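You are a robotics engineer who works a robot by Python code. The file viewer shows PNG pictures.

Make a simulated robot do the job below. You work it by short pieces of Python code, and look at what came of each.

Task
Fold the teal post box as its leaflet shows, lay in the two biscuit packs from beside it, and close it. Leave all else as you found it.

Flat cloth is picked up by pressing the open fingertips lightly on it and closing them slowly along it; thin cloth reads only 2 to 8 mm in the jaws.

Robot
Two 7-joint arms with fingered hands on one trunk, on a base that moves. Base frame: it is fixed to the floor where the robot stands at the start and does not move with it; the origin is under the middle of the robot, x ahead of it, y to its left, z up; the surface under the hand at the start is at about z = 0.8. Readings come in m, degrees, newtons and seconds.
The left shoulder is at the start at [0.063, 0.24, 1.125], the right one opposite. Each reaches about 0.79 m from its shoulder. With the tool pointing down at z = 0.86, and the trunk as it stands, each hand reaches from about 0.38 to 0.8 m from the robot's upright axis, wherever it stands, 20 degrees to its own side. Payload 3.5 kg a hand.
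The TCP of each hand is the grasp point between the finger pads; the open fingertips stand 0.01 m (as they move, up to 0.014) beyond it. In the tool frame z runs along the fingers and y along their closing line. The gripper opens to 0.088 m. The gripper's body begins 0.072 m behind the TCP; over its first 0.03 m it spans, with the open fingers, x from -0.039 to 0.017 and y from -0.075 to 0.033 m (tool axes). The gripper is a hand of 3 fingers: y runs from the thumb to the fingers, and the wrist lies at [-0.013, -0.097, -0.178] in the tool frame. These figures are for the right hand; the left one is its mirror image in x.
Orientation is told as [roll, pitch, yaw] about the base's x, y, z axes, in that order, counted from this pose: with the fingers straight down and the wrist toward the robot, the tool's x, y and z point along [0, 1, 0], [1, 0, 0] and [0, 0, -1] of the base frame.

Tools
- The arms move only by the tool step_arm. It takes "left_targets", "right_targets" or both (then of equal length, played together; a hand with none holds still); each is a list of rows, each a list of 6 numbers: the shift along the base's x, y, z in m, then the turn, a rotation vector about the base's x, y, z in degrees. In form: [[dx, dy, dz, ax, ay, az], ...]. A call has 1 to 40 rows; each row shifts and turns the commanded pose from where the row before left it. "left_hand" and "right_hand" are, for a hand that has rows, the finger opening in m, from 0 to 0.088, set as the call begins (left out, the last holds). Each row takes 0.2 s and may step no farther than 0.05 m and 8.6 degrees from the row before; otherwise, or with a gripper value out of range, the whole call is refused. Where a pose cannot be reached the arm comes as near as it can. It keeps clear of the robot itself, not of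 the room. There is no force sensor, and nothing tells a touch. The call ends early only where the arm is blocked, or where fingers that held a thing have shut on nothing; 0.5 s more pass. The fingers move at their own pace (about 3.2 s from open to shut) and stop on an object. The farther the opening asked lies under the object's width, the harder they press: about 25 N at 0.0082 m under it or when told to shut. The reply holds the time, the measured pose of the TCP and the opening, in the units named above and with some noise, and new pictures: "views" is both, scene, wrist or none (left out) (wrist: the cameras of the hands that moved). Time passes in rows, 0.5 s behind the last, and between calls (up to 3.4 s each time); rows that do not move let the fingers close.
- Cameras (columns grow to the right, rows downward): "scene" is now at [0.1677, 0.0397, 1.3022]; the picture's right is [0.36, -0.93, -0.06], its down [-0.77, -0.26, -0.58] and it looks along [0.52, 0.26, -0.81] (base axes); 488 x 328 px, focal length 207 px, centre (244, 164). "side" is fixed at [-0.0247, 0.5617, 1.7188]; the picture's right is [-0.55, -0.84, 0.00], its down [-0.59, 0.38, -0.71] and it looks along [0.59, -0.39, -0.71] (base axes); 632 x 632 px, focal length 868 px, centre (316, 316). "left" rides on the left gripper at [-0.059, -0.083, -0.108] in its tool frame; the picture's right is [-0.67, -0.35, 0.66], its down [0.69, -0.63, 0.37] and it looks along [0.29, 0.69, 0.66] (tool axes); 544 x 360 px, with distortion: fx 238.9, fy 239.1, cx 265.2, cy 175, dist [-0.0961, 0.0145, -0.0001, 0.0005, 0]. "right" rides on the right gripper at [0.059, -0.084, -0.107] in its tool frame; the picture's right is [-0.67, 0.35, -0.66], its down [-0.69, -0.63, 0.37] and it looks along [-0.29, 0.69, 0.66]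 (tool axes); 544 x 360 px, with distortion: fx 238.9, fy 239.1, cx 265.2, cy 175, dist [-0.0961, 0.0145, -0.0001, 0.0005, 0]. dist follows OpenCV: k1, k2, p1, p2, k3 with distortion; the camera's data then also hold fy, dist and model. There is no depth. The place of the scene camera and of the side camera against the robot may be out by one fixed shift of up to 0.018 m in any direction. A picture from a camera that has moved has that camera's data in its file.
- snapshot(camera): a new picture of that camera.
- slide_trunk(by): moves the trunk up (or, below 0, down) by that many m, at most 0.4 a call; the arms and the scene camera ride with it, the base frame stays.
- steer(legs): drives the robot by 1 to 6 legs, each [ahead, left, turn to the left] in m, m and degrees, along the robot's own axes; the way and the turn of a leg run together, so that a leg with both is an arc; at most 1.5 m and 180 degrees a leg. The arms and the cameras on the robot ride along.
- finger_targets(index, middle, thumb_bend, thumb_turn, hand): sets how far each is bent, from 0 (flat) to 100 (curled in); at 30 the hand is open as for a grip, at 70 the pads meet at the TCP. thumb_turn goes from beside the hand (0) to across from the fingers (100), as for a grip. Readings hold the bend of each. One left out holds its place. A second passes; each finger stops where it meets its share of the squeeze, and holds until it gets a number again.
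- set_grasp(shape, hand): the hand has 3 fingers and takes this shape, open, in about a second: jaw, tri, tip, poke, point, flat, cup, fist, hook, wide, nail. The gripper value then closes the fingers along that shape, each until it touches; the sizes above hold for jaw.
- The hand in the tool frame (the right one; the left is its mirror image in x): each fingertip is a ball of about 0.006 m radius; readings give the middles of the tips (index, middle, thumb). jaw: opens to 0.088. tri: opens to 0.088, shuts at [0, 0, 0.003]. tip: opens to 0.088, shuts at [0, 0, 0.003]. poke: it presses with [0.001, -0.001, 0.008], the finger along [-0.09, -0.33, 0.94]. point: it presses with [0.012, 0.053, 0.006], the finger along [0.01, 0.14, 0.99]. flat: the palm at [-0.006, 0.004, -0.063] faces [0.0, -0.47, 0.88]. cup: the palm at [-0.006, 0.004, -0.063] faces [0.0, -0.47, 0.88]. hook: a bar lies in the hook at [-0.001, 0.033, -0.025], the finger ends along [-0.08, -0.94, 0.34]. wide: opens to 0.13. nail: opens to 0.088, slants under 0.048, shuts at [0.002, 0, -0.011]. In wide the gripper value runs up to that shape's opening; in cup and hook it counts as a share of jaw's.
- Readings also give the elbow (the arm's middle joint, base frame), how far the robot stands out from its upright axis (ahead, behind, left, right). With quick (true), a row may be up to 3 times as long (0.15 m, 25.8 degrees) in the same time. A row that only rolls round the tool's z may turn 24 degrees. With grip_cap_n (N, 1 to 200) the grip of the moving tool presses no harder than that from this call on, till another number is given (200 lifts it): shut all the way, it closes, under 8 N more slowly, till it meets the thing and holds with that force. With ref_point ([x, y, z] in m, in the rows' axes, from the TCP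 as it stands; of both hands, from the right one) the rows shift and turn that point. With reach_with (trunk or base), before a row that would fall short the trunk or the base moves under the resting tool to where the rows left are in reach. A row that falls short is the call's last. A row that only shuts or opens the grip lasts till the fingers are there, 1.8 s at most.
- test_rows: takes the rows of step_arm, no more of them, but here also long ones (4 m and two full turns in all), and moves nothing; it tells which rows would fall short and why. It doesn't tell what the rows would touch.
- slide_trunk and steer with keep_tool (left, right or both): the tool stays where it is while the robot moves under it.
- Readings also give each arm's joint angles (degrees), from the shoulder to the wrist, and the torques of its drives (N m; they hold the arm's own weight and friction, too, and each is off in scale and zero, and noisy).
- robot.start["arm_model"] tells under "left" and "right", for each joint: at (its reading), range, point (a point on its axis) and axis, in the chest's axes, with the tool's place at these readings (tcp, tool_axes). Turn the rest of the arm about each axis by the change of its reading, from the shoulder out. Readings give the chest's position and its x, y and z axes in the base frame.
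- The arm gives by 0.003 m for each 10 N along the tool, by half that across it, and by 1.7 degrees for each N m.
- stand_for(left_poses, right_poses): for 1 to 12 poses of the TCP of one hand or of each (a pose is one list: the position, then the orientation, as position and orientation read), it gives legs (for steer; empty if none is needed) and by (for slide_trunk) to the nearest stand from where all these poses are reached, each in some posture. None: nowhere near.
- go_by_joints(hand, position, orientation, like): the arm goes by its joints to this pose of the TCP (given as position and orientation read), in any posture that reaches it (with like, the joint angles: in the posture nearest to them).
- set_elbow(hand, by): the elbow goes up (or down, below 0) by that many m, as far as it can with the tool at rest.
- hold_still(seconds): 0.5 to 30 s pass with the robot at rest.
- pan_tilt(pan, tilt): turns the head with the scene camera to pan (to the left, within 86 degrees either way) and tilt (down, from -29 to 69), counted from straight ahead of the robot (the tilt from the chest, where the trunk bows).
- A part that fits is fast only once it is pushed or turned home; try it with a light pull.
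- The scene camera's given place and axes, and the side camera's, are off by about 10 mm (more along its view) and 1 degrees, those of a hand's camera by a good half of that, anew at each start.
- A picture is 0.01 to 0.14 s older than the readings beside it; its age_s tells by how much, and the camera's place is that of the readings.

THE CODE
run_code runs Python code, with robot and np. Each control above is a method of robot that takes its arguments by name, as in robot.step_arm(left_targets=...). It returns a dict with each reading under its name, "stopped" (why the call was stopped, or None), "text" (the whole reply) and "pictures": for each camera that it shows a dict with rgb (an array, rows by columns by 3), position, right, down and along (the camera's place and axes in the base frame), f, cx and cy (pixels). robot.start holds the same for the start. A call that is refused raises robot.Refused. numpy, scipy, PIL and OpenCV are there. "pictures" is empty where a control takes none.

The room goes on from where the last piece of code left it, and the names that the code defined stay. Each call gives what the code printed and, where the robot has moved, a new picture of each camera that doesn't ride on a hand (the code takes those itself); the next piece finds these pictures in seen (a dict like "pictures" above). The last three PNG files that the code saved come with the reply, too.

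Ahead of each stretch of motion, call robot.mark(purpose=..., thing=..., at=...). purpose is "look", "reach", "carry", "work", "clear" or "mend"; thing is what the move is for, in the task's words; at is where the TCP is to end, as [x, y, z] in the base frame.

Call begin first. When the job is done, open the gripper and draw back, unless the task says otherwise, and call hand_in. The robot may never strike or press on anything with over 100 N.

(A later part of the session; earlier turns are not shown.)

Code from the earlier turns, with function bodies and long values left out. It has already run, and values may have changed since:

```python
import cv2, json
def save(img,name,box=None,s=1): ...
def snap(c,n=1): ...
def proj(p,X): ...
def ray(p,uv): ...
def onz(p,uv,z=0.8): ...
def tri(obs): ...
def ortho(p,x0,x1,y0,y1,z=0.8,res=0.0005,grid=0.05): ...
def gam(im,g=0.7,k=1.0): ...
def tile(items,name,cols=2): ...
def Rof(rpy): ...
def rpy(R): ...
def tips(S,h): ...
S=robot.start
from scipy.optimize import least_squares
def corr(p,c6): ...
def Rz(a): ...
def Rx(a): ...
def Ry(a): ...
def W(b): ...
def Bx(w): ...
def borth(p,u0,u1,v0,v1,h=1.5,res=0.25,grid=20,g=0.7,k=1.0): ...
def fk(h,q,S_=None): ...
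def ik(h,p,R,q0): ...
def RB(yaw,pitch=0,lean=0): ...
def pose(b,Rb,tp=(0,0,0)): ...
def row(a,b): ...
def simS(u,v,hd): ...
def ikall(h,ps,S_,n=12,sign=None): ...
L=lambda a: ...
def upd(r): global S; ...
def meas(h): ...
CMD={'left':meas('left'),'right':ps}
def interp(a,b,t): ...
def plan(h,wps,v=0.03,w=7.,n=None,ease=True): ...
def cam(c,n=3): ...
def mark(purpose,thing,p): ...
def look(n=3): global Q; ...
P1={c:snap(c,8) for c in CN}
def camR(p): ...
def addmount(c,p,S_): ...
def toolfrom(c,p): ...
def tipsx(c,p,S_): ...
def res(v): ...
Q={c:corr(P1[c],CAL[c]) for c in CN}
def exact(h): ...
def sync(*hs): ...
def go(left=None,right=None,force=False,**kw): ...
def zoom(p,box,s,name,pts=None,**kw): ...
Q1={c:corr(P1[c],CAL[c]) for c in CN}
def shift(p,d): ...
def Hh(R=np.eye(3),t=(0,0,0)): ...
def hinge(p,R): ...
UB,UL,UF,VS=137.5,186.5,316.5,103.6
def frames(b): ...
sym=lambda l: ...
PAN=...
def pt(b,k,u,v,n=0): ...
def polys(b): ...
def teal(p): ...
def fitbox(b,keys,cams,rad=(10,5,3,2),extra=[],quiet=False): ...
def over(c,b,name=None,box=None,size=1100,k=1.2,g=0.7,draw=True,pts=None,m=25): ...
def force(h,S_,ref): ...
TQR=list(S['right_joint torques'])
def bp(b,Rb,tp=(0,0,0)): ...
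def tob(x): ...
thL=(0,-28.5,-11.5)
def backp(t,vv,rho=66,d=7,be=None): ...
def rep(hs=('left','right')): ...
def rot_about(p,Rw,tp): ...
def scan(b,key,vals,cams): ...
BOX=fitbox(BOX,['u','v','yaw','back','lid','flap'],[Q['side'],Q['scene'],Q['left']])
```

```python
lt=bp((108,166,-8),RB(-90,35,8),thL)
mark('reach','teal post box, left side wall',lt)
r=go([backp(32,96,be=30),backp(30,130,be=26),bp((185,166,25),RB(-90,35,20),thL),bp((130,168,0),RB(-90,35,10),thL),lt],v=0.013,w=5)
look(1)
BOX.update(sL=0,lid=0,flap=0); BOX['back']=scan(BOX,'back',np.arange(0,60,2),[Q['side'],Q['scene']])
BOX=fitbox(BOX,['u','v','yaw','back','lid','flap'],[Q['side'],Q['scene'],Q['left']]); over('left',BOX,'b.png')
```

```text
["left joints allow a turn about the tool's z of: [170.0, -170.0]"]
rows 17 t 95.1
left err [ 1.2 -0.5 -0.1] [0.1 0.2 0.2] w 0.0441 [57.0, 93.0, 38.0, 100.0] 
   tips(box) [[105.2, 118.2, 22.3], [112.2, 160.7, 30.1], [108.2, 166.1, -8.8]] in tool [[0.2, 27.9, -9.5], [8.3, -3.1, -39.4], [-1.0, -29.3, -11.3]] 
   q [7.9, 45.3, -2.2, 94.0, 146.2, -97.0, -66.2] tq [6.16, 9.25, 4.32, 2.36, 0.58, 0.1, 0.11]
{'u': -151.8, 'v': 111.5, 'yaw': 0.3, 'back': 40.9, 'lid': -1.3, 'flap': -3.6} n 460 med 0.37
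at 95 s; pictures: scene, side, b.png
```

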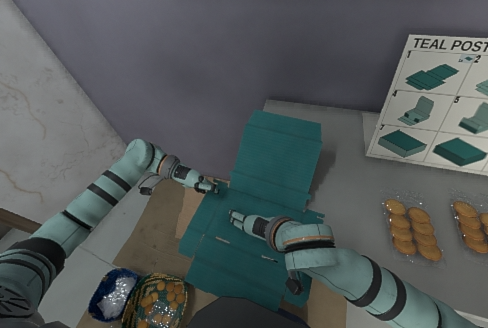

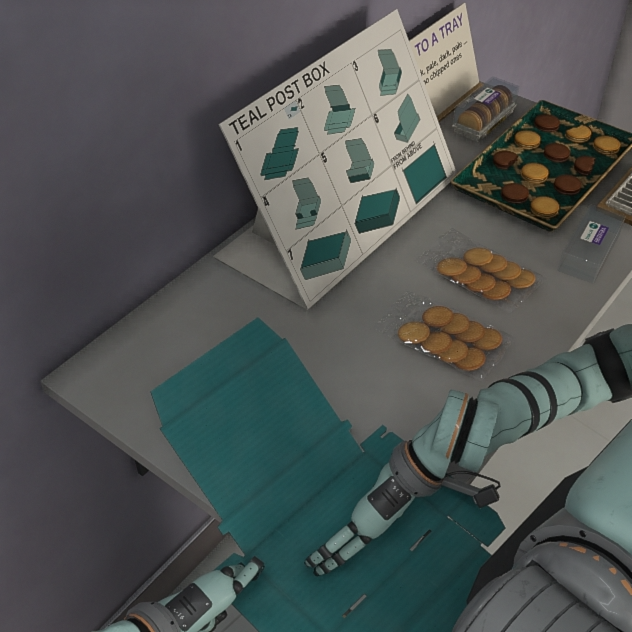

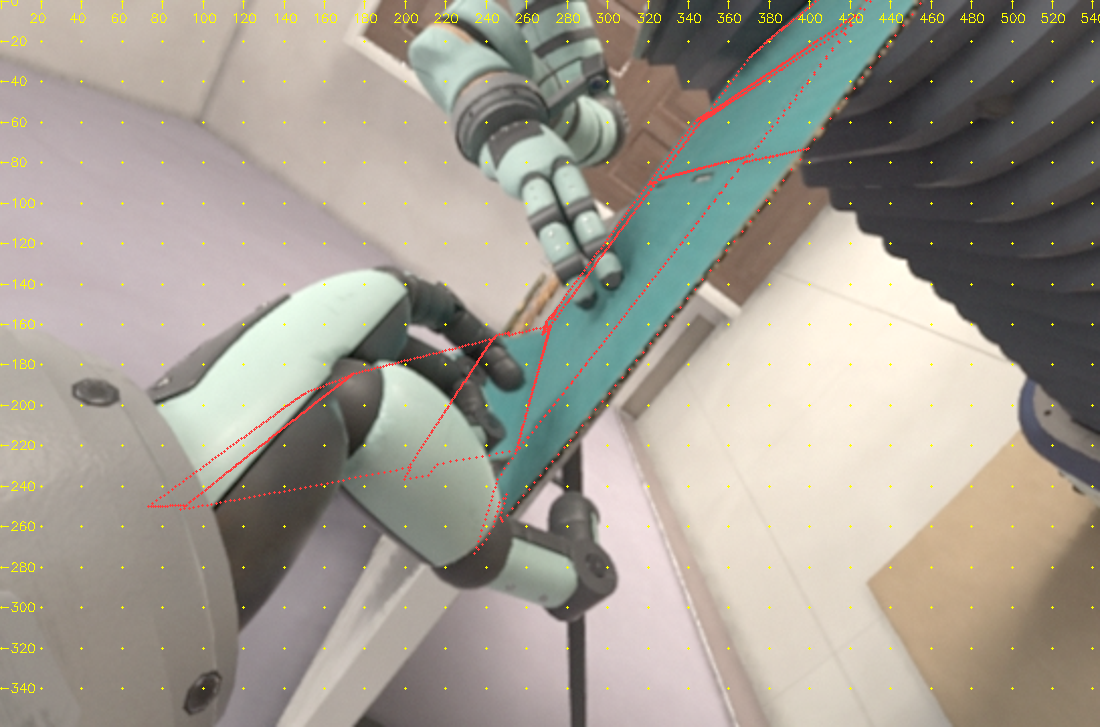

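```python
CMD['left']=shift(CMD['left'],(1,-0.6,0))
def sidep(t,uu,s=1,rho=37,d=7,pi=None,be=8,tp=None):
    a=np.radians(t); pi=np.interp(t,[0,45,90,150],[35,28,20,15]) if pi is None else pi
    return bp((uu,s*(VS+rho*np.cos(a)+d*np.sin(a)),0.9+rho*np.sin(a)-d*np.cos(a)),RB(-90*s,pi,be),tp or thL)
mark('work','teal post box, left side wall',sidep(112,108))
r=go([bp((108,162,-10.5),RB(-90,35,8),thL),sidep(-5,108)]+[sidep(t,108) for t in(10,25,40,55,70,85,100,112)],v=0.007,w=4); print(force('right',S,TQR))
look(1)
BOX.update(sL=112); BOX['back']=scan(BOX,'back',np.arange(0,60,2),[Q['side'],Q['scene']])
BOX=fitbox(BOX,['u','v','yaw','back','lid','sL'],[Q['side'],Q['scene'],Q['left'],Q['right']]); over('scene',BOX,'a.png',size=800); over('left',BOX,'b.png'); over('right',BOX,'c.png')
```

```text
["left joints allow a turn about the tool's z of: [210.0, -140.0]"]
rows 17 t 98.9
left err [0.9 0.7 0.5] [-0.   0.3  0. ] w 0.044 [57.0, 93.0, 38.0, 100.0] 
   tips(box) [[107.0, 42.7, 53.9], [112.5, 81.5, 73.6], [108.7, 97.8, 38.4]] in tool [[0.2, 27.9, -9.5], [8.3, -3.1, -39.4], [-0.2, -29.3, -11.9]] 
   q [13.2, 49.3, -10.0, 116.9, 119.0, -82.2, -42.2] tq [6.34, 5.97, 2.79, 2.97, 1.11, 0.3, 0.2]
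[ 4.3906 -6.4387  7.6656]
{'u': -147.7, 'v': 111.7, 'yaw': -4.2, 'back': 63.0, 'lid': -31.9, 'sL': 98.5} n 424 med 0.43
at 99 s; pictures: scene, side, a.png, b.png, c.png
```

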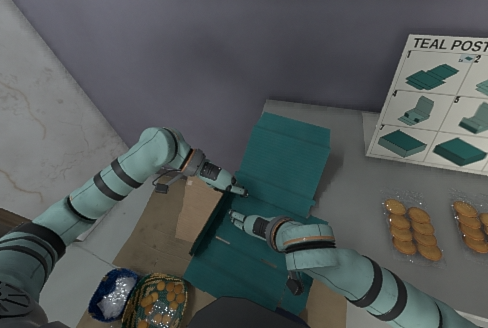

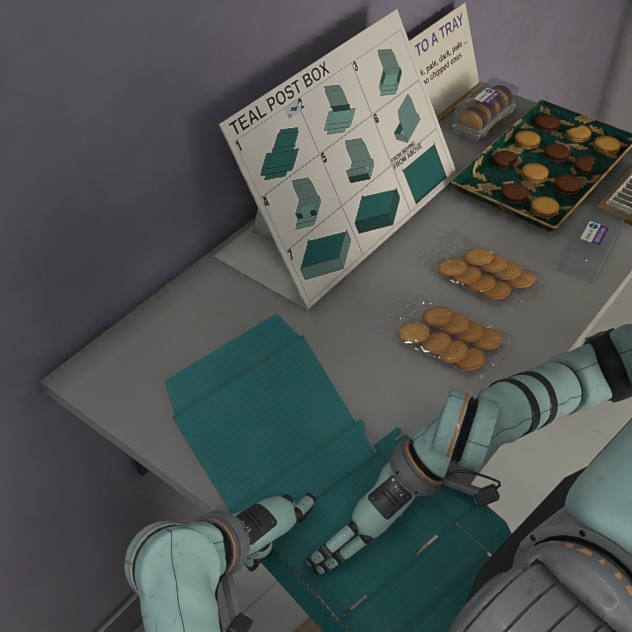

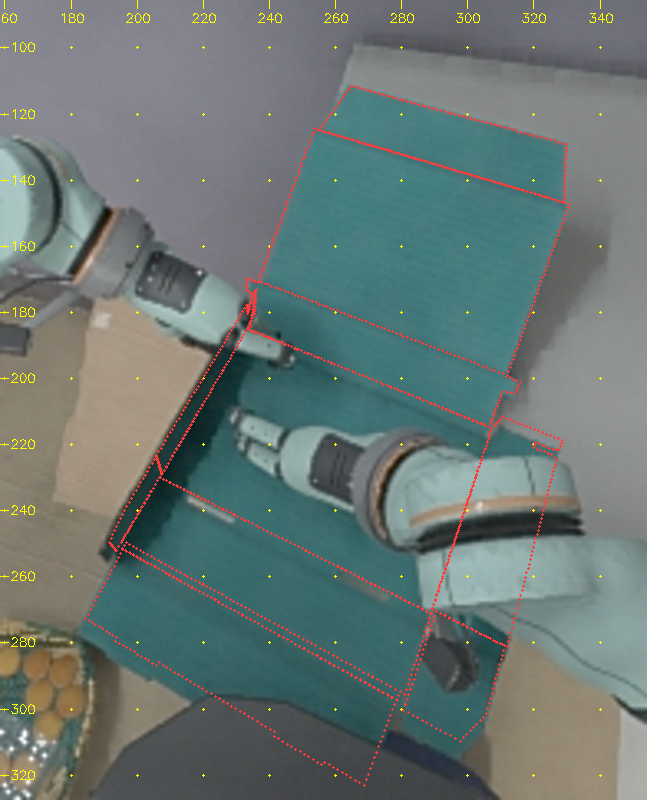

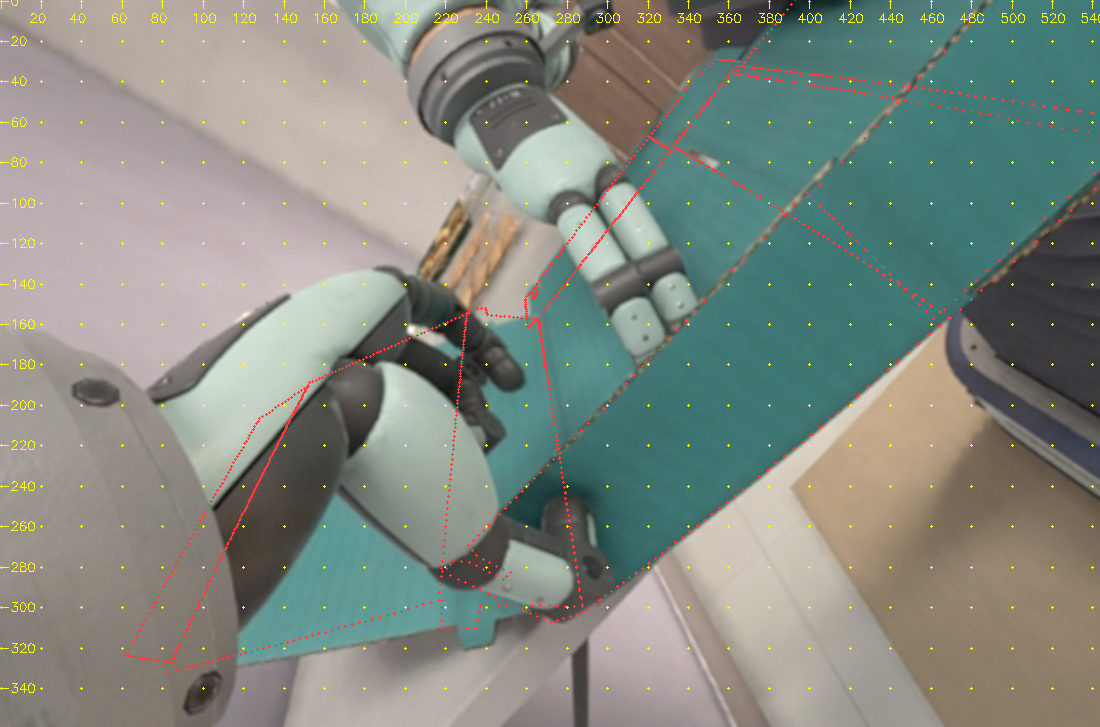

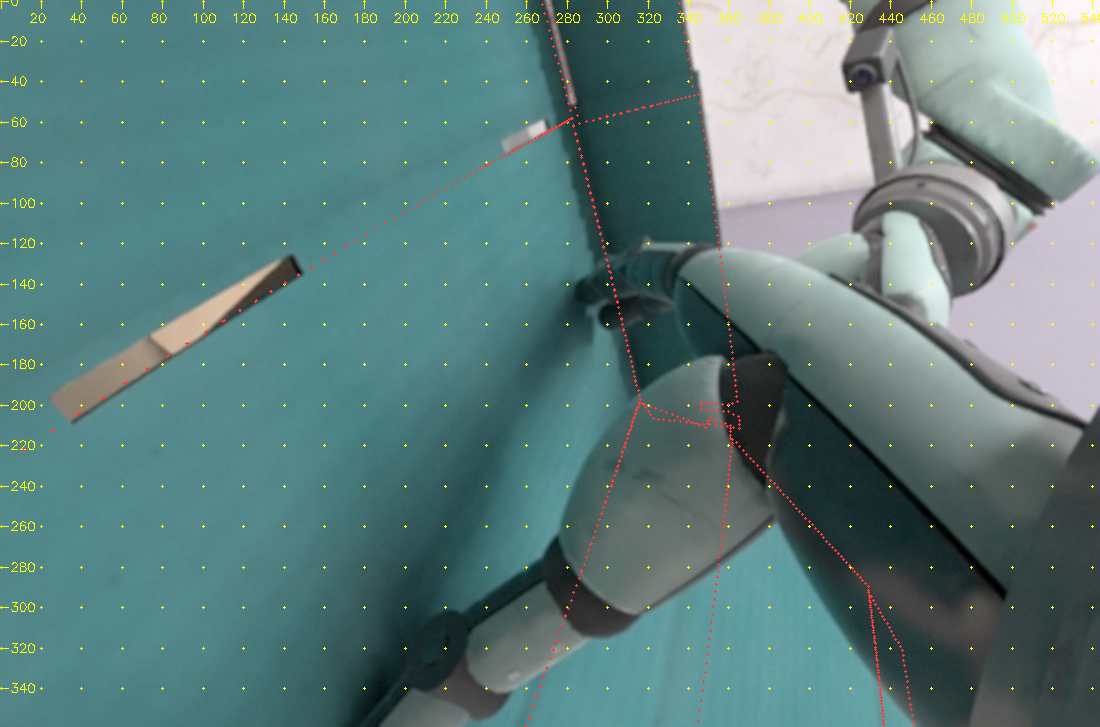

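```python
B_old=dict(BOX)
BOX.update(u=-155,v=112,yaw=-4.5,back=38,lid=-1,flap=0); BOX=fitbox(BOX,['u','v','yaw','back','sL'],[Q['side'],Q['scene'],Q['left'],Q['right']])
r=go([sidep(t,112,pi=20) for t in(95,80,65,50)],v=0.007,w=4); print(force('right',S,TQR))
look(1)
BOX.update(sL=55); BOX['sL']=scan(BOX,'sL',np.arange(40,100,2),[Q['side'],Q['scene']])
BOX=fitbox(BOX,['u','v','yaw','back','sL'],[Q['side'],Q['scene'],Q['left'],Q['right']]); over('scene',BOX,'a.png',size=800); over('left',BOX,'b.png'); over('right',BOX,'c.png')
```

```text
{'u': -156.0, 'v': 112.2, 'yaw': -4.3, 'back': 39.0, 'sL': 98.6} n 460 med 0.39
["left joints allow a turn about the tool's z of: [190.0, -160.0]"]
rows 7 t 100.6
left err [ 0.3 -0.7 -0.7] [-0.1  0.1  0.1] w 0.0442 [57.0, 93.0, 38.0, 100.0] 
   tips(box) [[110.2, 78.4, 41.4], [115.7, 117.8, 59.8], [112.7, 131.7, 24.6]] in tool [[0.2, 27.9, -9.5], [8.3, -3.1, -39.4], [0.5, -28.0, -11.9]] 
   q [13.9, 50.1, -9.2, 108.7, 128.8, -88.0, -51.8] tq [6.67, 8.39, 4.43, 2.44, 0.44, 0.14, 0.15]
[ 6.9827 -3.6497  6.0461]
{'u': -156.2, 'v': 111.8, 'yaw': -4.2, 'back': 38.9, 'sL': 51.2} n 441 med 0.32
at 101 s; pictures: scene, side, a.png, b.png, c.png
```

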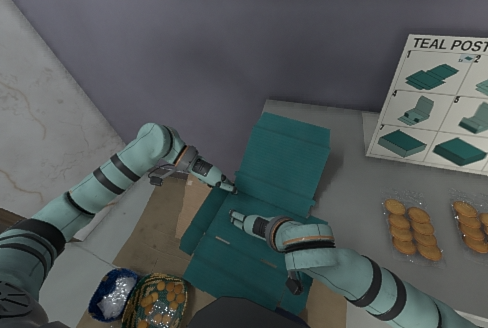

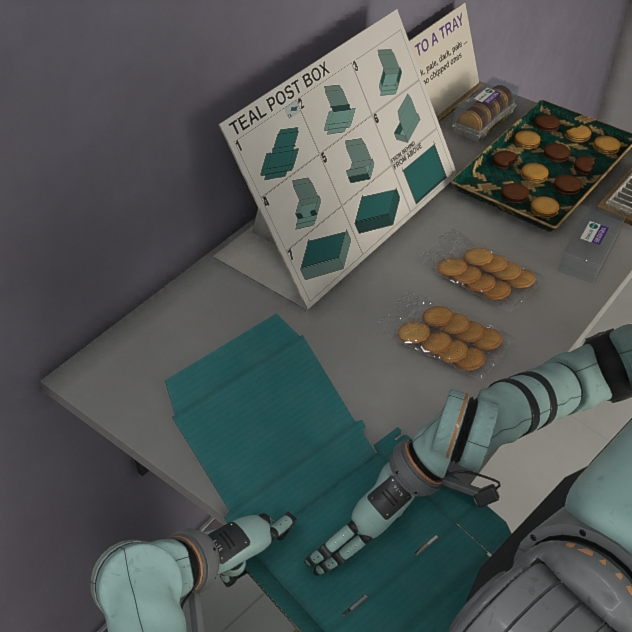

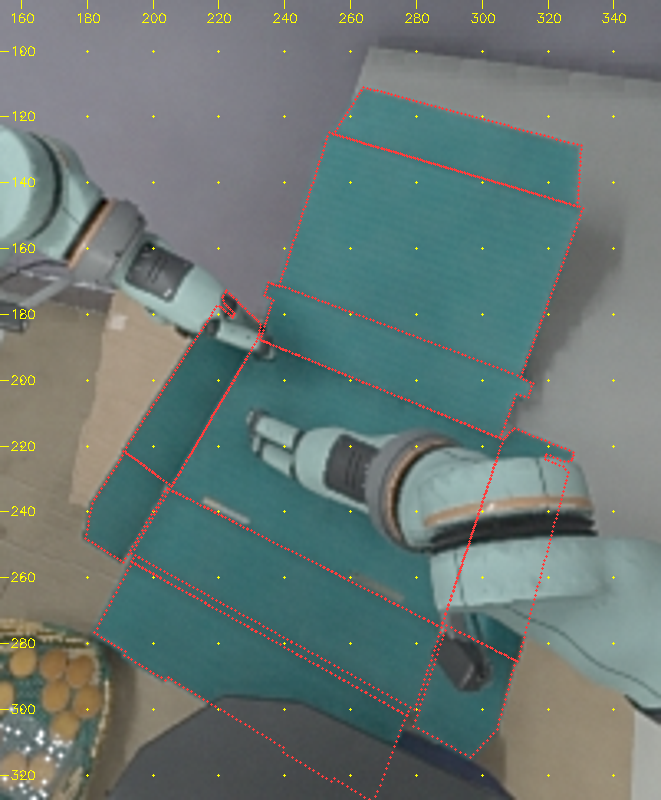

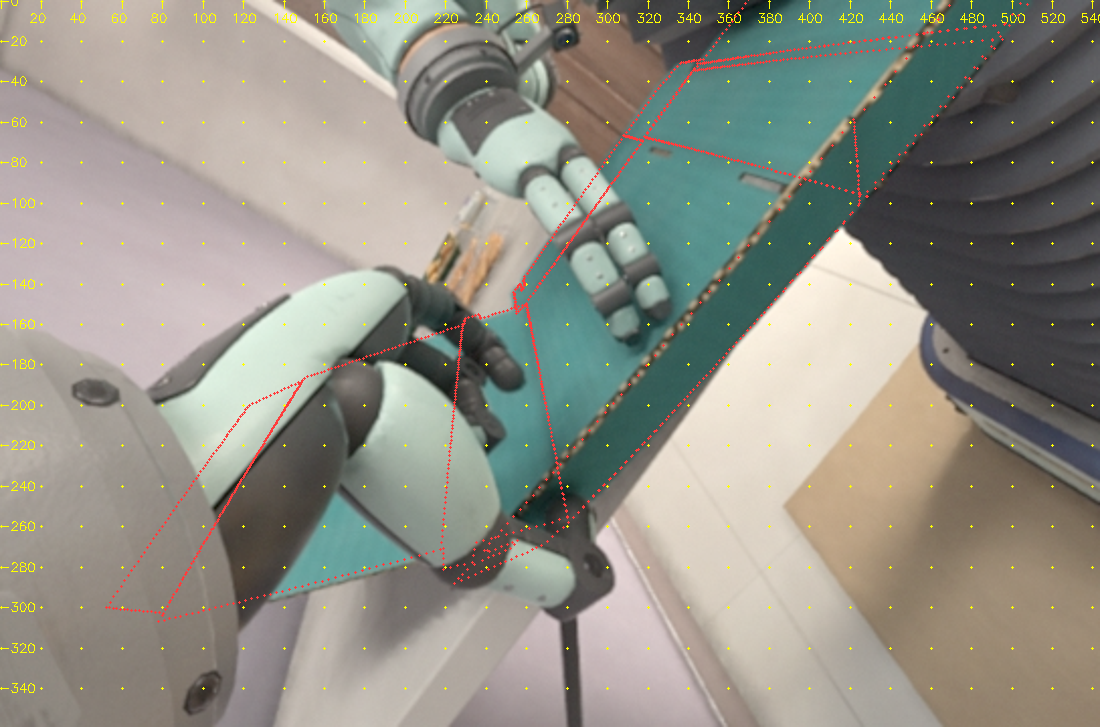

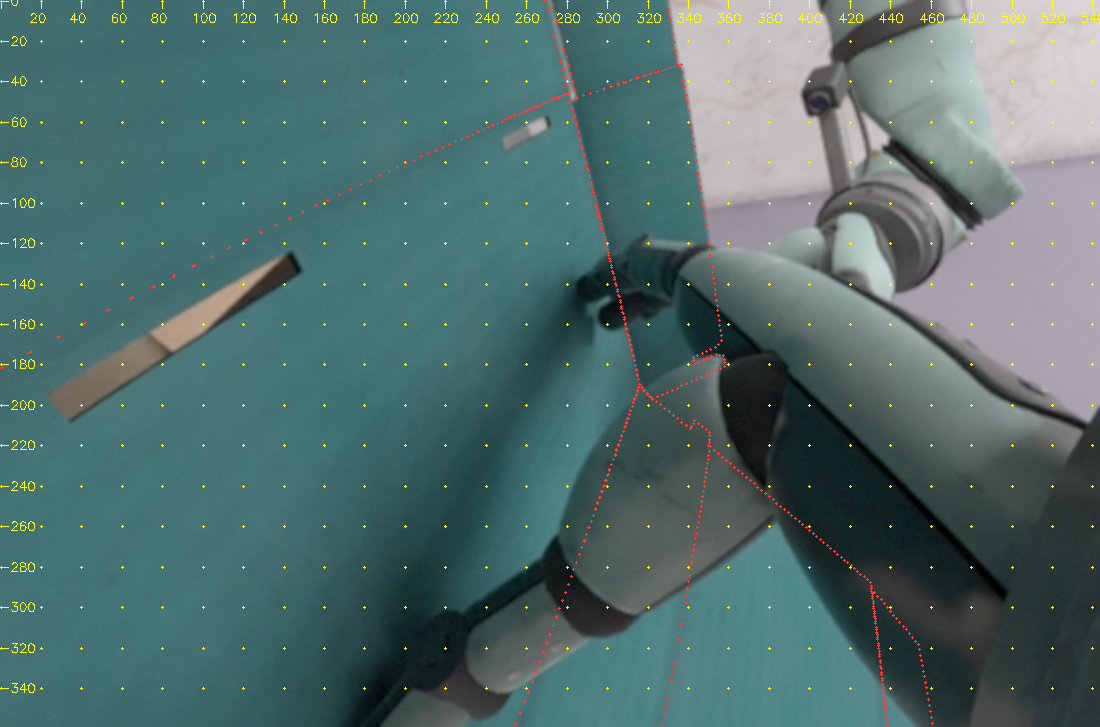

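```python
m=toolfrom('left',P1['left'])
for n,obs in {'iMCP':dict(side=(217.5,355.5),scene=(291.5,123.7)),'iPIP':dict(side=(235,350),scene=(303.8,128.8)),'iDIP':dict(side=(234.5,359),scene=(302.8,135.3),left=(243,172)),'tMCP':dict(side=(183,393),scene=(273.5,128),left=(243,272)),'mDIP':dict(side=(208,375),scene=(288.8,130.7),left=(242,213)),'mPIP':dict(side=(220,363),scene=(297.3,130.8),left=(232,187)),'cam':dict(scene=(235.7,121),right=(408.5,72))}.items():
    X,e=tri([(Q1[c],uv) for c,uv in obs.items()]); print(n,np.round((X-m[0])@m[1]*1000),np.abs(e).max())
```

```text
iMCP [-14.  23. -69.] 0.9
iPIP [ -8.  47. -42.] 0.8
iDIP [ -2.  40. -16.] 1.0
tMCP [  2. -39. -43.] 2.6
mDIP [  4.   1. -27.] 1.3
mPIP [  4.  24. -26.] 0.3
cam [ -64.  -99. -126.] 0.5
at 101 s; pictures: none, as the robot has not moved
```

```python
def chain(base,Ls,tip,sg,cpl):
    base=np.array(base,float); tip=np.array(tip,float)
    def pts(v):
        a=v[0]+sg*np.array([0,v[1],v[1]*(1+cpl)]); return base[1:]+np.r_[[[0,0]],np.cumsum(np.c_[np.sin(a),np.cos(a)]*np.array(Ls)[:,None],0)]
    s=least_squares(lambda v:pts(v)[-1]-tip[1:],[-sg*0.5,0.6],bounds=([-3,0],[3,2.2])); p=pts(s.x); p[-1]=tip[1:]
    return np.c_[np.interp([0,.5,.8,1],[0,1],[base[0],tip[0]]),p]
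def handmodel(h,tp,nail=(False,False)):
    "spheres (x,y,z,r) in tool frame; tp = three tips in this hand's tool frame, mm"
    mx=1 if h=='right' else -1; tp=np.array(tp,float)*[mx,1,1]; out={}
    def seg(P_,r):
        P_=np.array(P_,float); return np.concatenate([np.c_[np.linspace(a,b,6),np.linspace(ra,rb,6)] for a,b,ra,rb in zip(P_,P_[1:],r,r[1:])])
    c=chain((12,21,-68),(38,26,15),tp[0],-1,0.7); out['index']=seg(c,(10,8,7,6))
    c=chain((-9,20,-68),(41,27,15),tp[1],-1,0.7); out['middle']=seg(c,(10,8,7,6))
    c=chain((0,-33,-82),(40,25,19.5),tp[2],1,1.0)
    if nail[1]: c[2]=tp[2]+[0,-18,-7.5]; c[1]=(c[2]*0.62+c[0]*0.38)
    out['thumb']=seg(c[1:],(8,7,6)); out['thenar']=seg([c[0],(c[0]+c[1])/2,c[1]],(14,14,9))
    out['palm']=np.r_[seg([(8,18,-70),(-2,-40,-97)],(11,16)),seg([(-10,18,-70),(-14,-40,-97)],(11,16))]
    out['wrist']=seg([(-11,-52,-118),(-13,-72,-145),(-13,-97,-178)],(33,34,45))
    out['cam']=np.r_[[[64,-95,-120,19]],seg([(20,-75,-135),(60,-95,-125)],(6,6))]
    return {k:v*[mx,1,1,1] for k,v in out.items()}
def pdist(poly,X):
    poly=np.array(poly,float); q=X[:,:2]; d=np.full(len(X),1e9); ins=np.zeros(len(X),bool)
    for a,b in zip(poly,np.roll(poly,-1,0)):
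        t=np.clip((q-a)@(b-a)/((b-a)@(b-a)),0,1); d=np.minimum(d,np.linalg.norm(q-a-t[:,None]*(b-a),axis=1))
        if a[1]!=b[1]: ins^=((a[1]>q[:,1])!=(b[1]>q[:,1]))&(q[:,0]<(b[0]-a[0])*(q[:,1]-a[1])/(b[1]-a[1])+a[0])
    return np.hypot(np.where(ins,0,d),X[:,2])
def spheres(HM,ps): return {k:np.c_[Bx(ps[0]+v[:,:3]@ps[1].T/1000),v[:,3]] for k,v in HM.items()}
def clear(HM,ps,b,thr=5,other=None):
    T=frames(b); out=[]
    for k,s in spheres(HM,ps).items():
        for n,poly in PAN.items():
            if n=='rim': continue
            X=(s[:,:3]-T[n][:3,3])@T[n][:3,:3]; d=pdist(poly,X)-s[:,3]-0.75; i=np.argmin(d)
            if d[i]<thr: out.append('%s%d/%s%s %.0f'%(k,i,n,'+' if X[i,2]>0 else '-',d[i]))
        dd=np.c_[(s[:,1]-193-0.118*s[:,0])*.993,(-140-0.12*s[:,1]-s[:,0])*.993,s[:,2]]
        d=np.linalg.norm(np.maximum(dd,0),axis=1)+np.minimum(dd.max(1),0)-s[:,3]
        if d.min()<thr: out.append('%s/TABLE %.0f'%(k,d.min()))
        if other:
            for k2,s2 in other.items():
                d=(np.linalg.norm(s[:,None,:3]-s2[None,:,:3],axis=2)-s[:,None,3]-s2[None,:,3]).min()
                if d<thr+8: out.append('%s/other.%s %.0f'%(k,k2,d))
    return out
def curHM(h): return handmodel(h,np.array(S[h+'_fingertips'])*1000,(0,S[h+'_fingertips'][2][2]<-0.006 and S[h+'_fingertips'][2][1]>-0.04))
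ixL=(0.2,27.9,-9.5)
HL=handmodel('left',[ixL,(9,50,3),thL],(1,1)); OR=spheres(curHM('right'),CMD['right'])
def cornerp(t,vv,rho=56,pi=50,be=-60,d=7):
    a=np.radians(t); return bp((UB+rho*np.cos(a)+d*np.sin(a),vv,0.9+rho*np.sin(a)-d*np.cos(a)),RB(-90,pi,be),ixL)
def tipat(ps,tp): return np.round(tob(ps[0]+ps[1]@np.array(tp)/1000),1)
for pi,be in((50,-60),(58,-60)):
  print(pi,be)
  for t,vv,sl in((34,125,48),(36,88,48),(50,88,50),(70,88,55),(90,88,62),(90,81,75),(90,74 if pi==50 else 80,90)):
    ps=cornerp(t,vv,pi=pi,be=be); print(t,vv,tipat(ps,thL),clear(HL,ps,dict(BOX,back=max(t,39),lid=0,sL=sl),other=OR))
```

```text
50 -60
34 125 [151.4 162.8   5.6] []
36 88 [150.5 125.8   7.4] ['index5/lid- 1']
50 88 [142.5 125.8  18.5] ['index17/back- 3', 'index17/lid- 0', 'thumb11/sL- -1']
70 88 [126.8 125.8  30.3] ['index17/back- 3', 'index17/lid- 0', 'thumb11/sL- -5']
90 88 [108.1 125.8  36.1] ['index17/back- 3', 'index17/lid- 0', 'thumb11/sL- -4']
90 81 [108.1 118.8  36.1] ['index17/back- 3', 'index17/lid- 0', 'thumb11/sL- -1']
90 74 [108.1 111.8  36.1] ['index17/back- 3', 'index17/lid- 0', 'thumb11/sL- 1']
58 -60
34 125 [147.2 156.6   3.2] []
36 88 [146.3 119.6   4.9] ['index7/lid- 1', 'thumb11/sL- 2']
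50 88 [138.3 119.6  16.1] ['index17/back- 3', 'index17/lid- 0', 'thumb11/sL- -4']
70 88 [122.6 119.6  27.9] ['index17/back- 3', 'index17/lid- 0', 'thumb10/sL- -6']
90 88 [103.9 119.6  33.7] ['index17/back- 3', 'index17/lid- 0', 'thumb11/sL+ -5']
90 81 [103.9 112.6  33.7] ['index17/back- 3', 'index17/lid- 0', 'thumb11/sL- -7']
90 80 [103.9 111.6  33.7] ['index17/back- 3', 'index17/lid- 0', 'thumb11/sL- 1']
at 101 s; pictures: none, as the robot has not moved
```

```python
def chk(h,wps,HM,b=None,v=0.015,w=7,thr=4,other=None):
    n=plan(h,wps,v,w)
    for i,ps in enumerate(plan(h,wps,v,w,n)):
        c=clear(HM,ps,b or BOX,thr,other)
        if c: print(' ',h,i+1,'/',n,c)
wps=[bp((122,165,40),RB(-90,30,-3),thL),bp((140,178,36),RB(-90,38,-25),thL),cornerp(38,128,pi=42,be=-50,d=12),cornerp(33,118,pi=42),cornerp(33,85,pi=42)]
chk('left',wps,HL,other=OR); print(clear(HL,CMD['left'],BOX,other=OR))
go(wps+[cornerp(60,84,pi=42),cornerp(90,84,pi=42),cornerp(90,80,pi=58)],test=True,v=0.015)
```

```text
left 1 / 16 ['thumb11/sL- 3']
  left 10 / 16 ['middle17/lid- -1']
  left 14 / 16 ['index9/lid- 4']
  left 15 / 16 ['index4/lid- 2']
  left 16 / 16 ['index4/lid- 1']
['thumb11/sL- 1']
23 left hand would fall short: row 13 (row 13: joint 5 at its end (1 is at the shoulder); short by 0.008 m and 6.0 degrees; another posture of the arm reaches the last pose; with reach_with the robot looks for a place from which the rows are in reach)
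left fingertips at the last pose, as now bent (base frame): [[0.467, 0.329, 0.857], [0.456, 0.37, 0.845], [0.421, 0.355, 0.833]]
at 101 s; pictures: scene, side
```

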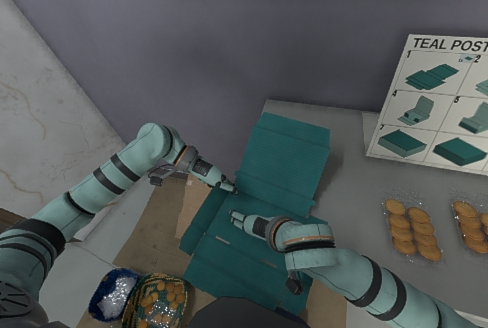

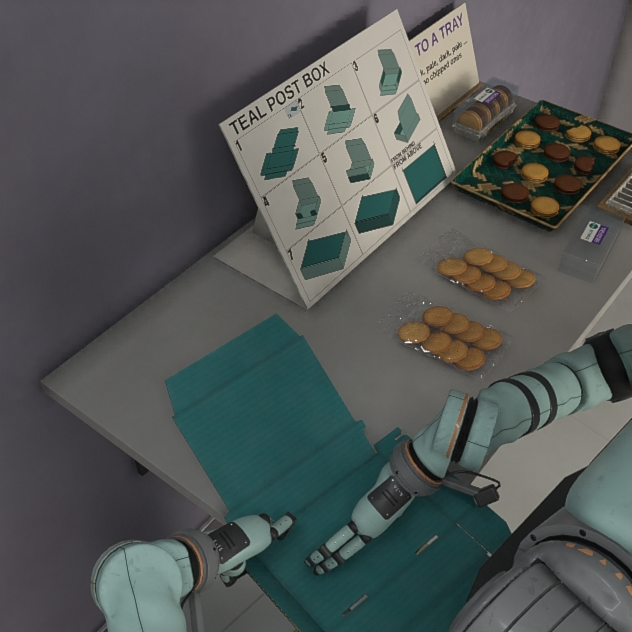

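```python
def cornerp(t,vv,rho=56,pi=50,be=-50,ya=-78,d=7):
    a=np.radians(t); return bp((UB+rho*np.cos(a)+d*np.sin(a),vv,0.9+rho*np.sin(a)-d*np.cos(a)),RB(ya,pi,be),ixL)
for ya,be in((-78,-50),(-72,-48)):
    o=dict(ya=ya,be=be); print(o)
    wps=[bp((122,165,40),RB(-88,28,-3),thL),bp((140,182,34),RB(-84,34,-22),thL),cornerp(36,138,pi=38,d=12,**o),cornerp(31,128,pi=38,**o),cornerp(32,87,pi=38,**o)]
    chk('left',wps,HL,other=OR)
    for t,vv,pi,sl in((40,86,38,50),(60,86,38,52),(90,86,38,60),(90,82,46,75),(90,78,54,90)):
        ps=cornerp(t,vv,pi=pi,**o); print(t,vv,tipat(ps,thL),clear(HL,ps,dict(BOX,back=t,lid=0,sL=sl),other=OR))
    go(wps+[cornerp(60,86,pi=38,**o),cornerp(90,86,pi=38,**o),cornerp(90,78,pi=54,**o)],test=True,v=0.015)
```

```text
{'ya': -78, 'be': -50}
  left 1 / 16 ['thumb11/sL- 3']
  left 14 / 16 ['index5/lid- -1']
  left 15 / 16 ['index4/lid- -6']
  left 16 / 16 ['index4/lid- -7']
40 86 [153.3 130.6  17.7] ['index17/back- 3', 'index5/lid- -8', 'middle3/lid- 3', 'thumb11/sL- 4']
60 86 [139.9 130.6  32. ] ['index17/back- 3', 'index3/lid- -0', 'thumb11/sL- -5']
90 86 [112.9 130.6  43. ] ['index17/back- 3', 'index17/lid- 0', 'thumb11/sL- -4']
90 82 [108.9 121.7  38.3] ['index17/back- 3', 'index17/lid- 0', 'thumb11/sL- 1']
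90 78 [105.7 112.   34. ] ['index17/back- 3', 'index17/lid- 0', 'thumb11/sL- 2']
23 every row is in reach
left fingertips at the last pose, as now bent (base frame): [[0.467, 0.327, 0.857], [0.454, 0.369, 0.853], [0.423, 0.355, 0.834]]
{'ya': -72, 'be': -48}
  left 1 / 16 ['thumb11/sL- 3']
  left 14 / 16 ['index5/lid- -2']
  left 15 / 16 ['index4/lid- -8']
  left 16 / 16 ['index4/lid- -9']
40 86 [150.7 129.4  20. ] ['index17/back- 3', 'index7/lid- -8', 'middle3/lid- 1', 'thumb11/sL- 1']
60 86 [137.4 129.4  34.3] ['index17/back- 3', 'index3/lid- -3', 'thumb11/sL+ -5']
90 86 [110.3 129.4  45.4] ['index17/back- 3', 'index17/lid- 0', 'thumb11/sL- -4']
90 82 [106.9 120.6  40.2] ['index17/back- 3', 'index17/lid- 0', 'thumb11/sL- -1']
90 78 [104.1 111.   35.3] ['index17/back- 3', 'index17/lid- 0', 'thumb11/sL- 1']
23 every row is in reach
left fingertips at the last pose, as now bent (base frame): [[0.466, 0.327, 0.857], [0.451, 0.368, 0.856], [0.421, 0.354, 0.835]]
at 101 s; pictures: scene, side
```

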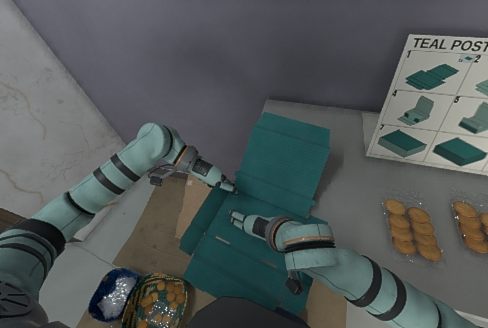

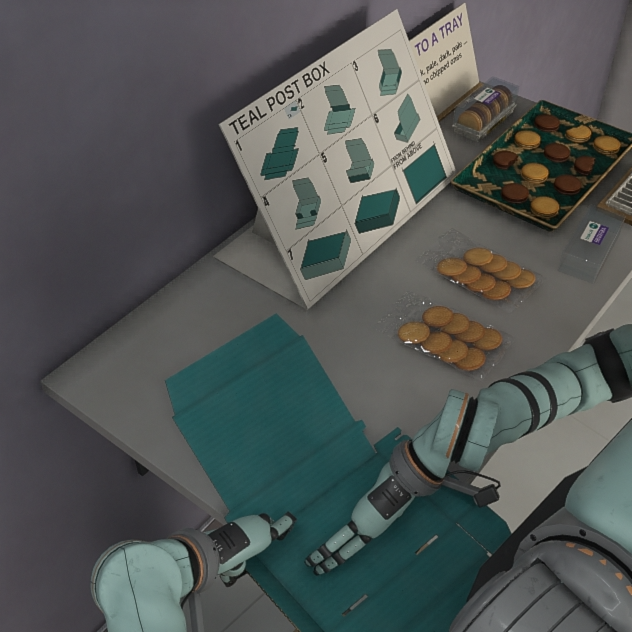

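```python
o=dict(ya=-76,be=-57,rho=51)
wps=[bp((122,165,40),RB(-88,28,-3),thL),bp((140,182,34),RB(-84,34,-22),thL),cornerp(36,138,pi=42,d=12,**o),cornerp(28,126,pi=42,**o),cornerp(28,95,pi=42,**o)]
chk('left',wps,HL,other=OR)
for t,vv,pi,sl in((40,94,42,50),(60,90,42,52),(75,87,42,56),(90,85,42,60),(90,81,48,75),(90,77,54,90)):
    ps=cornerp(t,vv,pi=pi,**o); print(t,vv,tipat(ps,thL),clear(HL,ps,dict(BOX,back=t,lid=0,sL=sl),other=OR))
w2=[cornerp(t,vv,pi=42,**o) for t,vv in((40,94),(60,90),(75,87),(89,85))]
go(wps+w2+[cornerp(90,77,pi=54,**o)],test=True,v=0.015)
```

```text
left 1 / 16 ['thumb11/sL- 3']
  left 13 / 16 ['middle/TABLE 4']
  left 14 / 16 ['middle/TABLE 3']
  left 15 / 16 ['middle/TABLE 3']
  left 16 / 16 ['index4/lid- 2', 'middle/TABLE 3']
40 94 [144.9 135.9  17.5] ['index17/back- 1', 'index5/lid- -5']
60 90 [132.9 131.9  30.8] ['index17/back- 1', 'index17/lid- 0', 'thumb11/sL- -3']
75 87 [121.3 128.9  37.5] ['index17/back- 1', 'index17/lid- 0', 'thumb11/sL- -6']
90 85 [108.3 126.9  41.1] ['index17/back- 1', 'index17/lid- 0', 'thumb11/sL- -7']
90 81 [105.2 119.   37.9] ['index17/back- 1', 'index17/lid- 0', 'thumb11/sL- -1']
90 77 [102.5 110.7  34.9] ['index17/back- 1', 'index17/lid- 0', 'thumb11/sL- 0']
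23 every row is in reach
left fingertips at the last pose, as now bent (base frame): [[0.467, 0.326, 0.852], [0.453, 0.368, 0.85], [0.42, 0.354, 0.834]]
at 101 s; pictures: scene, side
```

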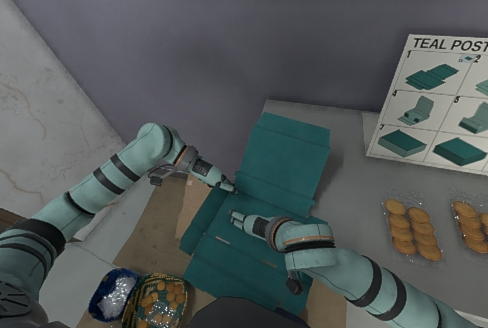

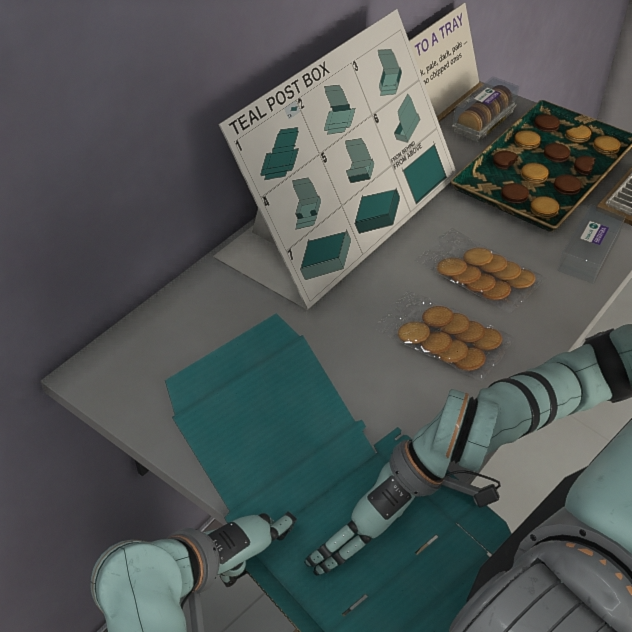

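```python
mark('reach','teal post box, back wall',wps[-1])
rt=shift(rot_about(CMD['right'],Rx(0.5),(5,70,-12)),(0,0,-0.6))
r=go(wps[:2],[rt],v=0.015,quiet=True)
r=upd(robot.finger_targets(middle=33,hand='left')); rep(); print(force('right',S,TQR))
look(1); BOX['sL']=scan(BOX,'sL',np.arange(20,60,2),[Q['side'],Q['scene']])
BOX=fitbox(BOX,['u','v','yaw','back','sL'],[Q['side'],Q['scene'],Q['left'],Q['right']]); over('left',BOX,'b.png')
```

```text
["left joints allow a turn about the tool's z of: [10.0, -200.0]", "right joints allow a turn about the tool's z of: [70.0, -160.0]"]
left err [-1.6 -1.4  0.8] [ 0.1  0.3 -0.1] w 0.0428 [56.0, 72.0, 38.0, 100.0] 
   tips(box) [[153.9, 132.0, 61.7], [159.3, 147.1, 52.0], [138.2, 181.7, 35.1]] in tool [[-1.0, 29.0, -9.8], [9.2, 13.4, -11.9], [-0.3, -29.5, -12.2]] 
   q [27.5, 54.6, -18.9, 80.2, 158.9, -101.4, -37.3] tq [8.77, 10.76, 4.94, 1.94, 0.63, 0.06, 0.12]
right err [-0.9  0.1  3.1] [0.6 0.  0.1] w 0.1295 [13.0, 15.0, 0.0, 100.0] 
   tips(box) [[62.3, 61.5, 6.5], [75.5, 63.3, 11.7], [80.7, -79.0, 8.8]] in tool [[5.1, 70.3, -11.9], [-9.2, 71.0, -10.8], [-1.8, -71.2, -13.0]] 
   q [40.6, 14.4, -61.9, 115.2, 42.5, -82.9, 8.7] tq [5.36, -0.95, 1.18, 2.47, 0.35, -0.14, -0.21]
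[ 6.6061 -4.6691  7.166 ]
{'u': -156.4, 'v': 111.0, 'yaw': -3.9, 'back': 38.7, 'sL': 50.1} n 525 med 0.41
at 104 s; pictures: scene, side, b.png
```

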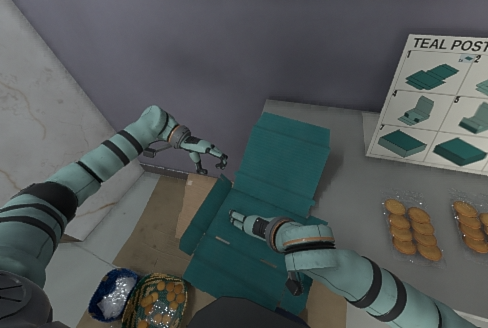

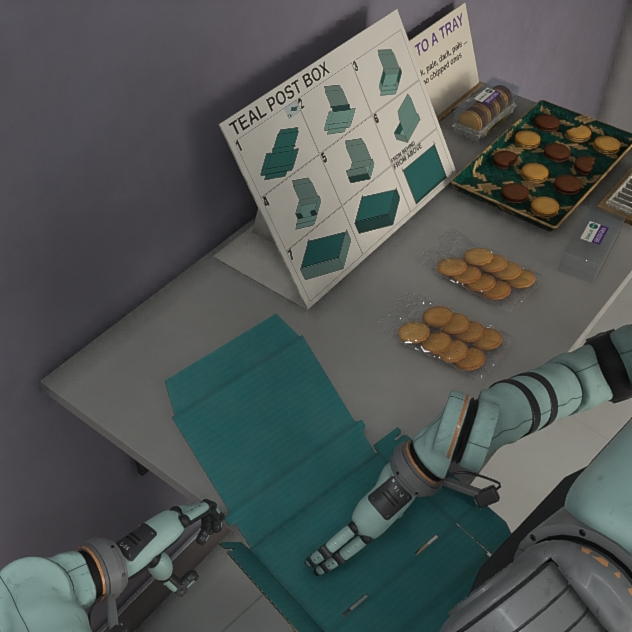

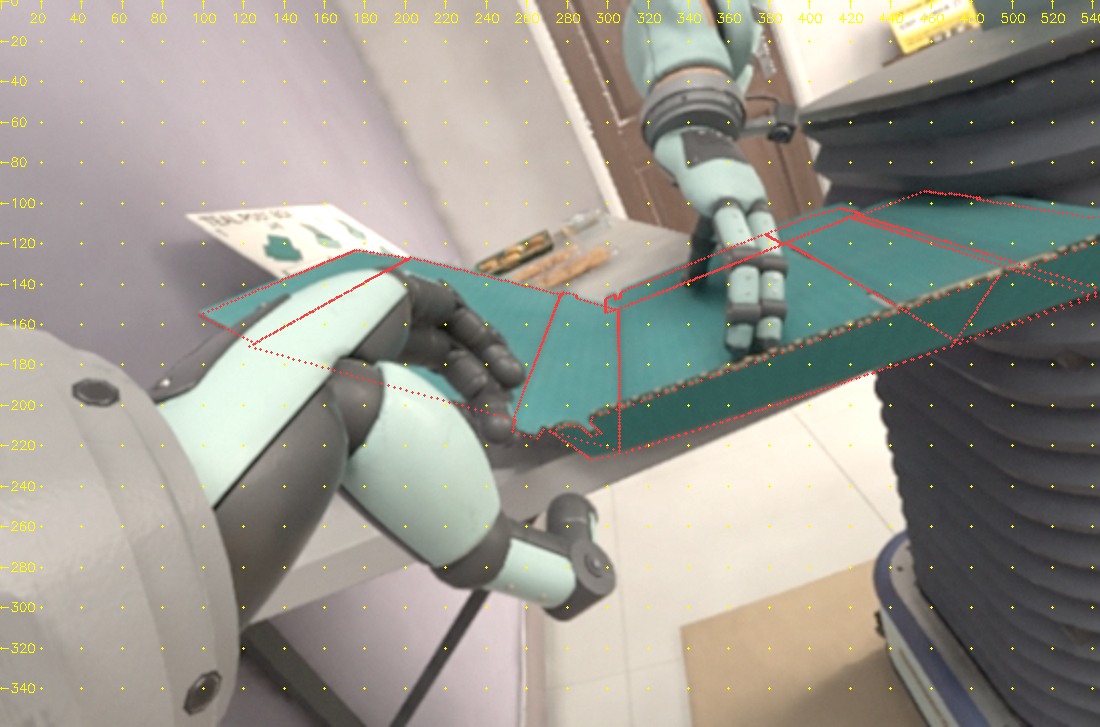

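```python
o=dict(ya=-76,be=-57)
w1=[cornerp(36,138,pi=42,d=12,rho=51,**o),cornerp(29,126,pi=42,rho=51,**o),cornerp(29,95,pi=42,rho=51,**o)]
w2=[cornerp(t,vv,pi=42,rho=rho,**o) for t,vv,rho in((40,94,51),(60,90,50),(75,88,48),(88,86,47))]
mark('work','teal post box, back wall',w2[-1])
r=go(w1+w2,v=0.009,w=5); print(force('right',S,TQR))
look(1); BOX['back']=scan(BOX,'back',np.arange(70,100,2),[Q['side'],Q['scene']]); BOX['sL']=scan(BOX,'sL',np.arange(50,80,2),[Q['side'],Q['scene']])
BOX=fitbox(BOX,['u','v','yaw','back','lid','sL'],[Q['side'],Q['scene'],Q['left'],Q['right']]); over('left',BOX,'b.png'); over('side',BOX,'a.png',box=(190,490,320,620),size=800,draw=False)
```

```text
["left joints allow a turn about the tool's z of: [20.0, -160.0]"]
rows 21 t 108.5
left err [ 0.3  0.7 -0.6] [ 0.2  0.3 -0.2] w 0.0419 [56.0, 33.0, 38.0, 100.0] 
   tips(box) [[146.7, 85.7, 48.2], [157.4, 68.5, 35.7], [109.9, 129.8, 36.8]] in tool [[-1.0, 29.0, -9.8], [10.6, 45.9, 2.3], [-0.3, -29.5, -12.2]] 
   q [22.8, 46.3, -14.5, 85.9, 150.2, -98.9, 0.7] tq [8.64, 7.96, 3.82, 2.58, 0.88, -0.03, 0.12]
[ 2.7595 -7.7453  9.4838]
{'u': -158.4, 'v': 112.4, 'yaw': -4.2, 'back': 84.9, 'lid': 3.3, 'sL': 69.3} n 458 med 0.41
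at 108 s; pictures: scene, side, b.png, a.png
```

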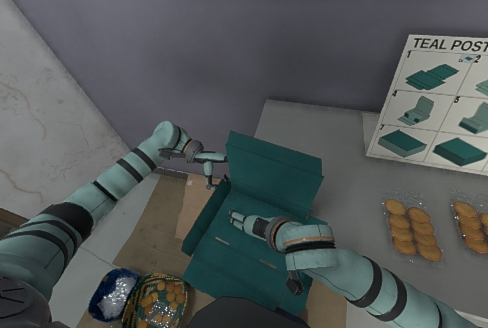

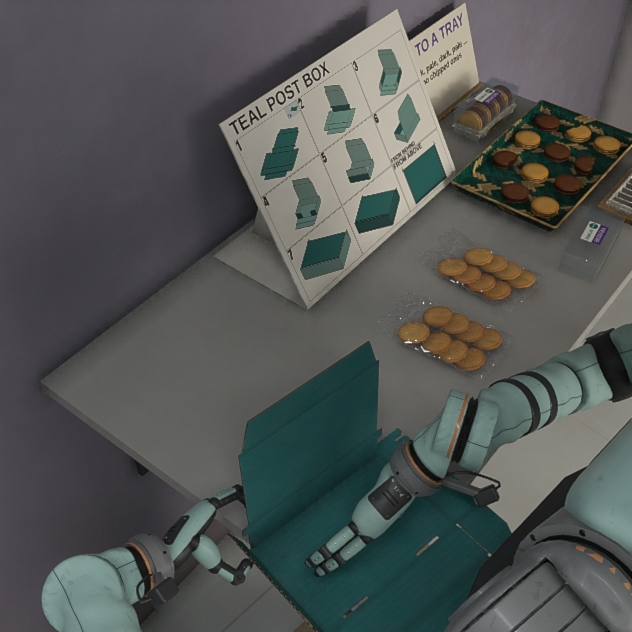

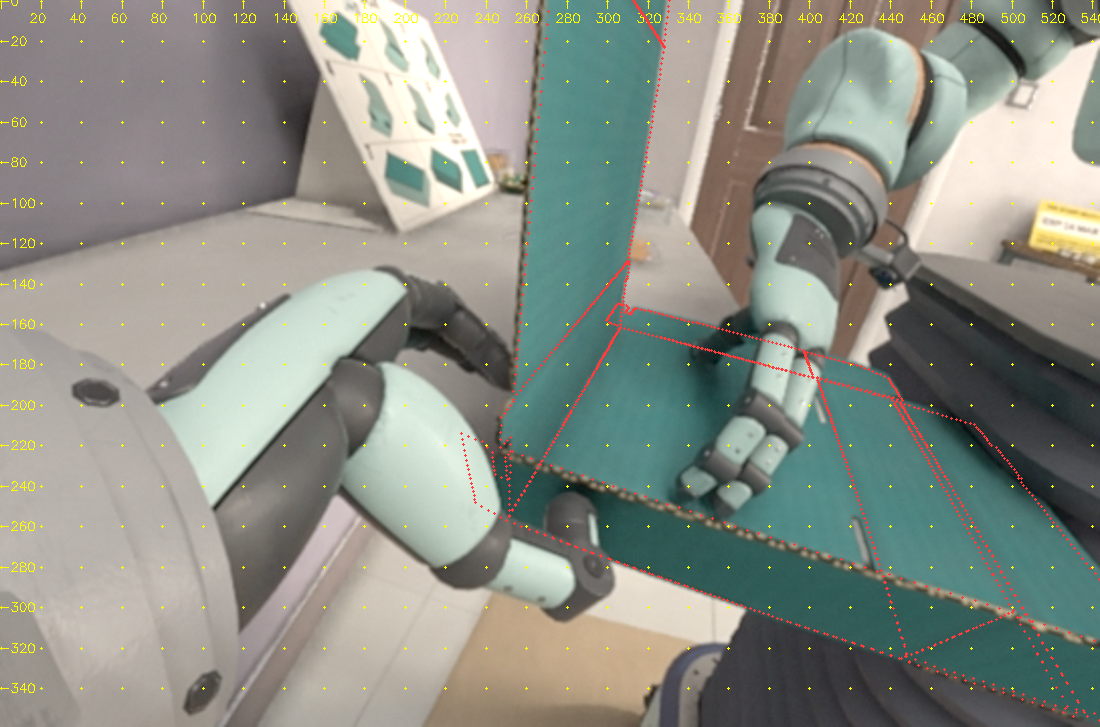

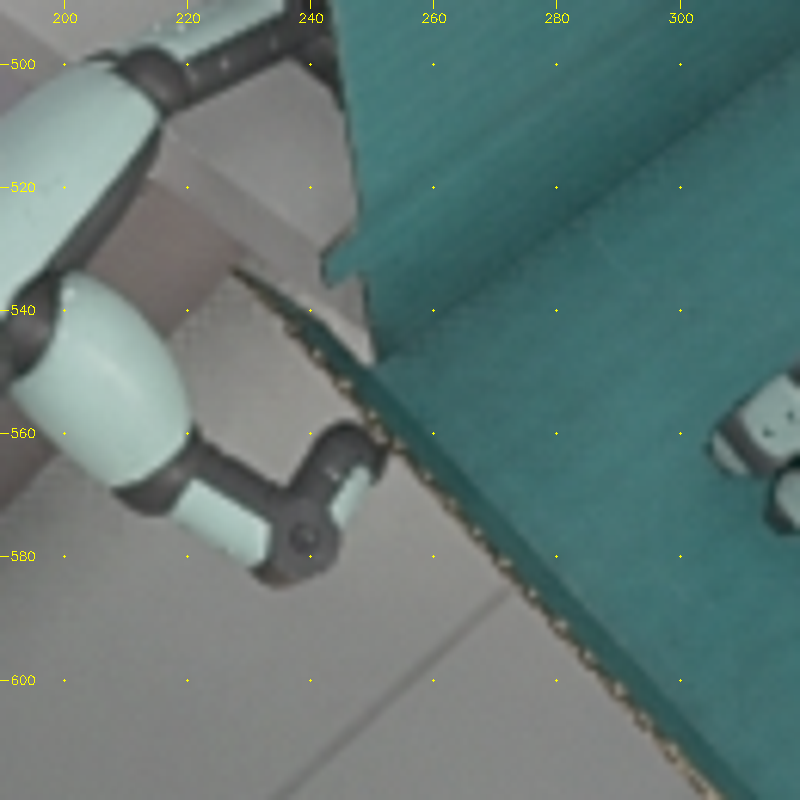

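```python
mark('work','teal post box, left side wall',cornerp(90,77,pi=54,rho=48,**o))
r=go([cornerp(90,84,pi=43,rho=47,**o),cornerp(90.5,81,pi=47.5,rho=48,**o)],v=0.004,w=2.5)
look(1); BOX.update(back=89,sL=78)
BOX=fitbox(BOX,['u','v','yaw','back','lid','sL'],[Q['side'],Q['scene'],Q['left'],Q['right']]); over('left',BOX,'b.png',box=(200,150,340,290),size=800); over('side',BOX,'a.png',box=(210,500,290,580),size=800)
```

```text
["left joints allow a turn about the tool's z of: [20.0, -160.0]"]
rows 4 t 109.8
left err [0.7 0.8 0.2] [ 0.2  0.3 -0.2] w 0.042 [56.0, 33.0, 38.0, 100.0] 
   tips(box) [[145.0, 81.0, 50.4], [157.3, 64.0, 39.1], [105.2, 121.4, 35.9]] in tool [[-1.0, 29.0, -9.8], [10.6, 45.9, 2.3], [-0.3, -29.5, -12.2]] 
   q [18.6, 44.5, -11.4, 89.0, 148.4, -94.3, -1.4] tq [7.55, 8.02, 3.42, 2.68, 0.71, -0.09, 0.11]
{'u': -158.0, 'v': 112.3, 'yaw': -4.0, 'back': 89.3, 'lid': 2.7, 'sL': 79.5} n 454 med 0.36
at 110 s; pictures: scene, side, b.png, a.png
```

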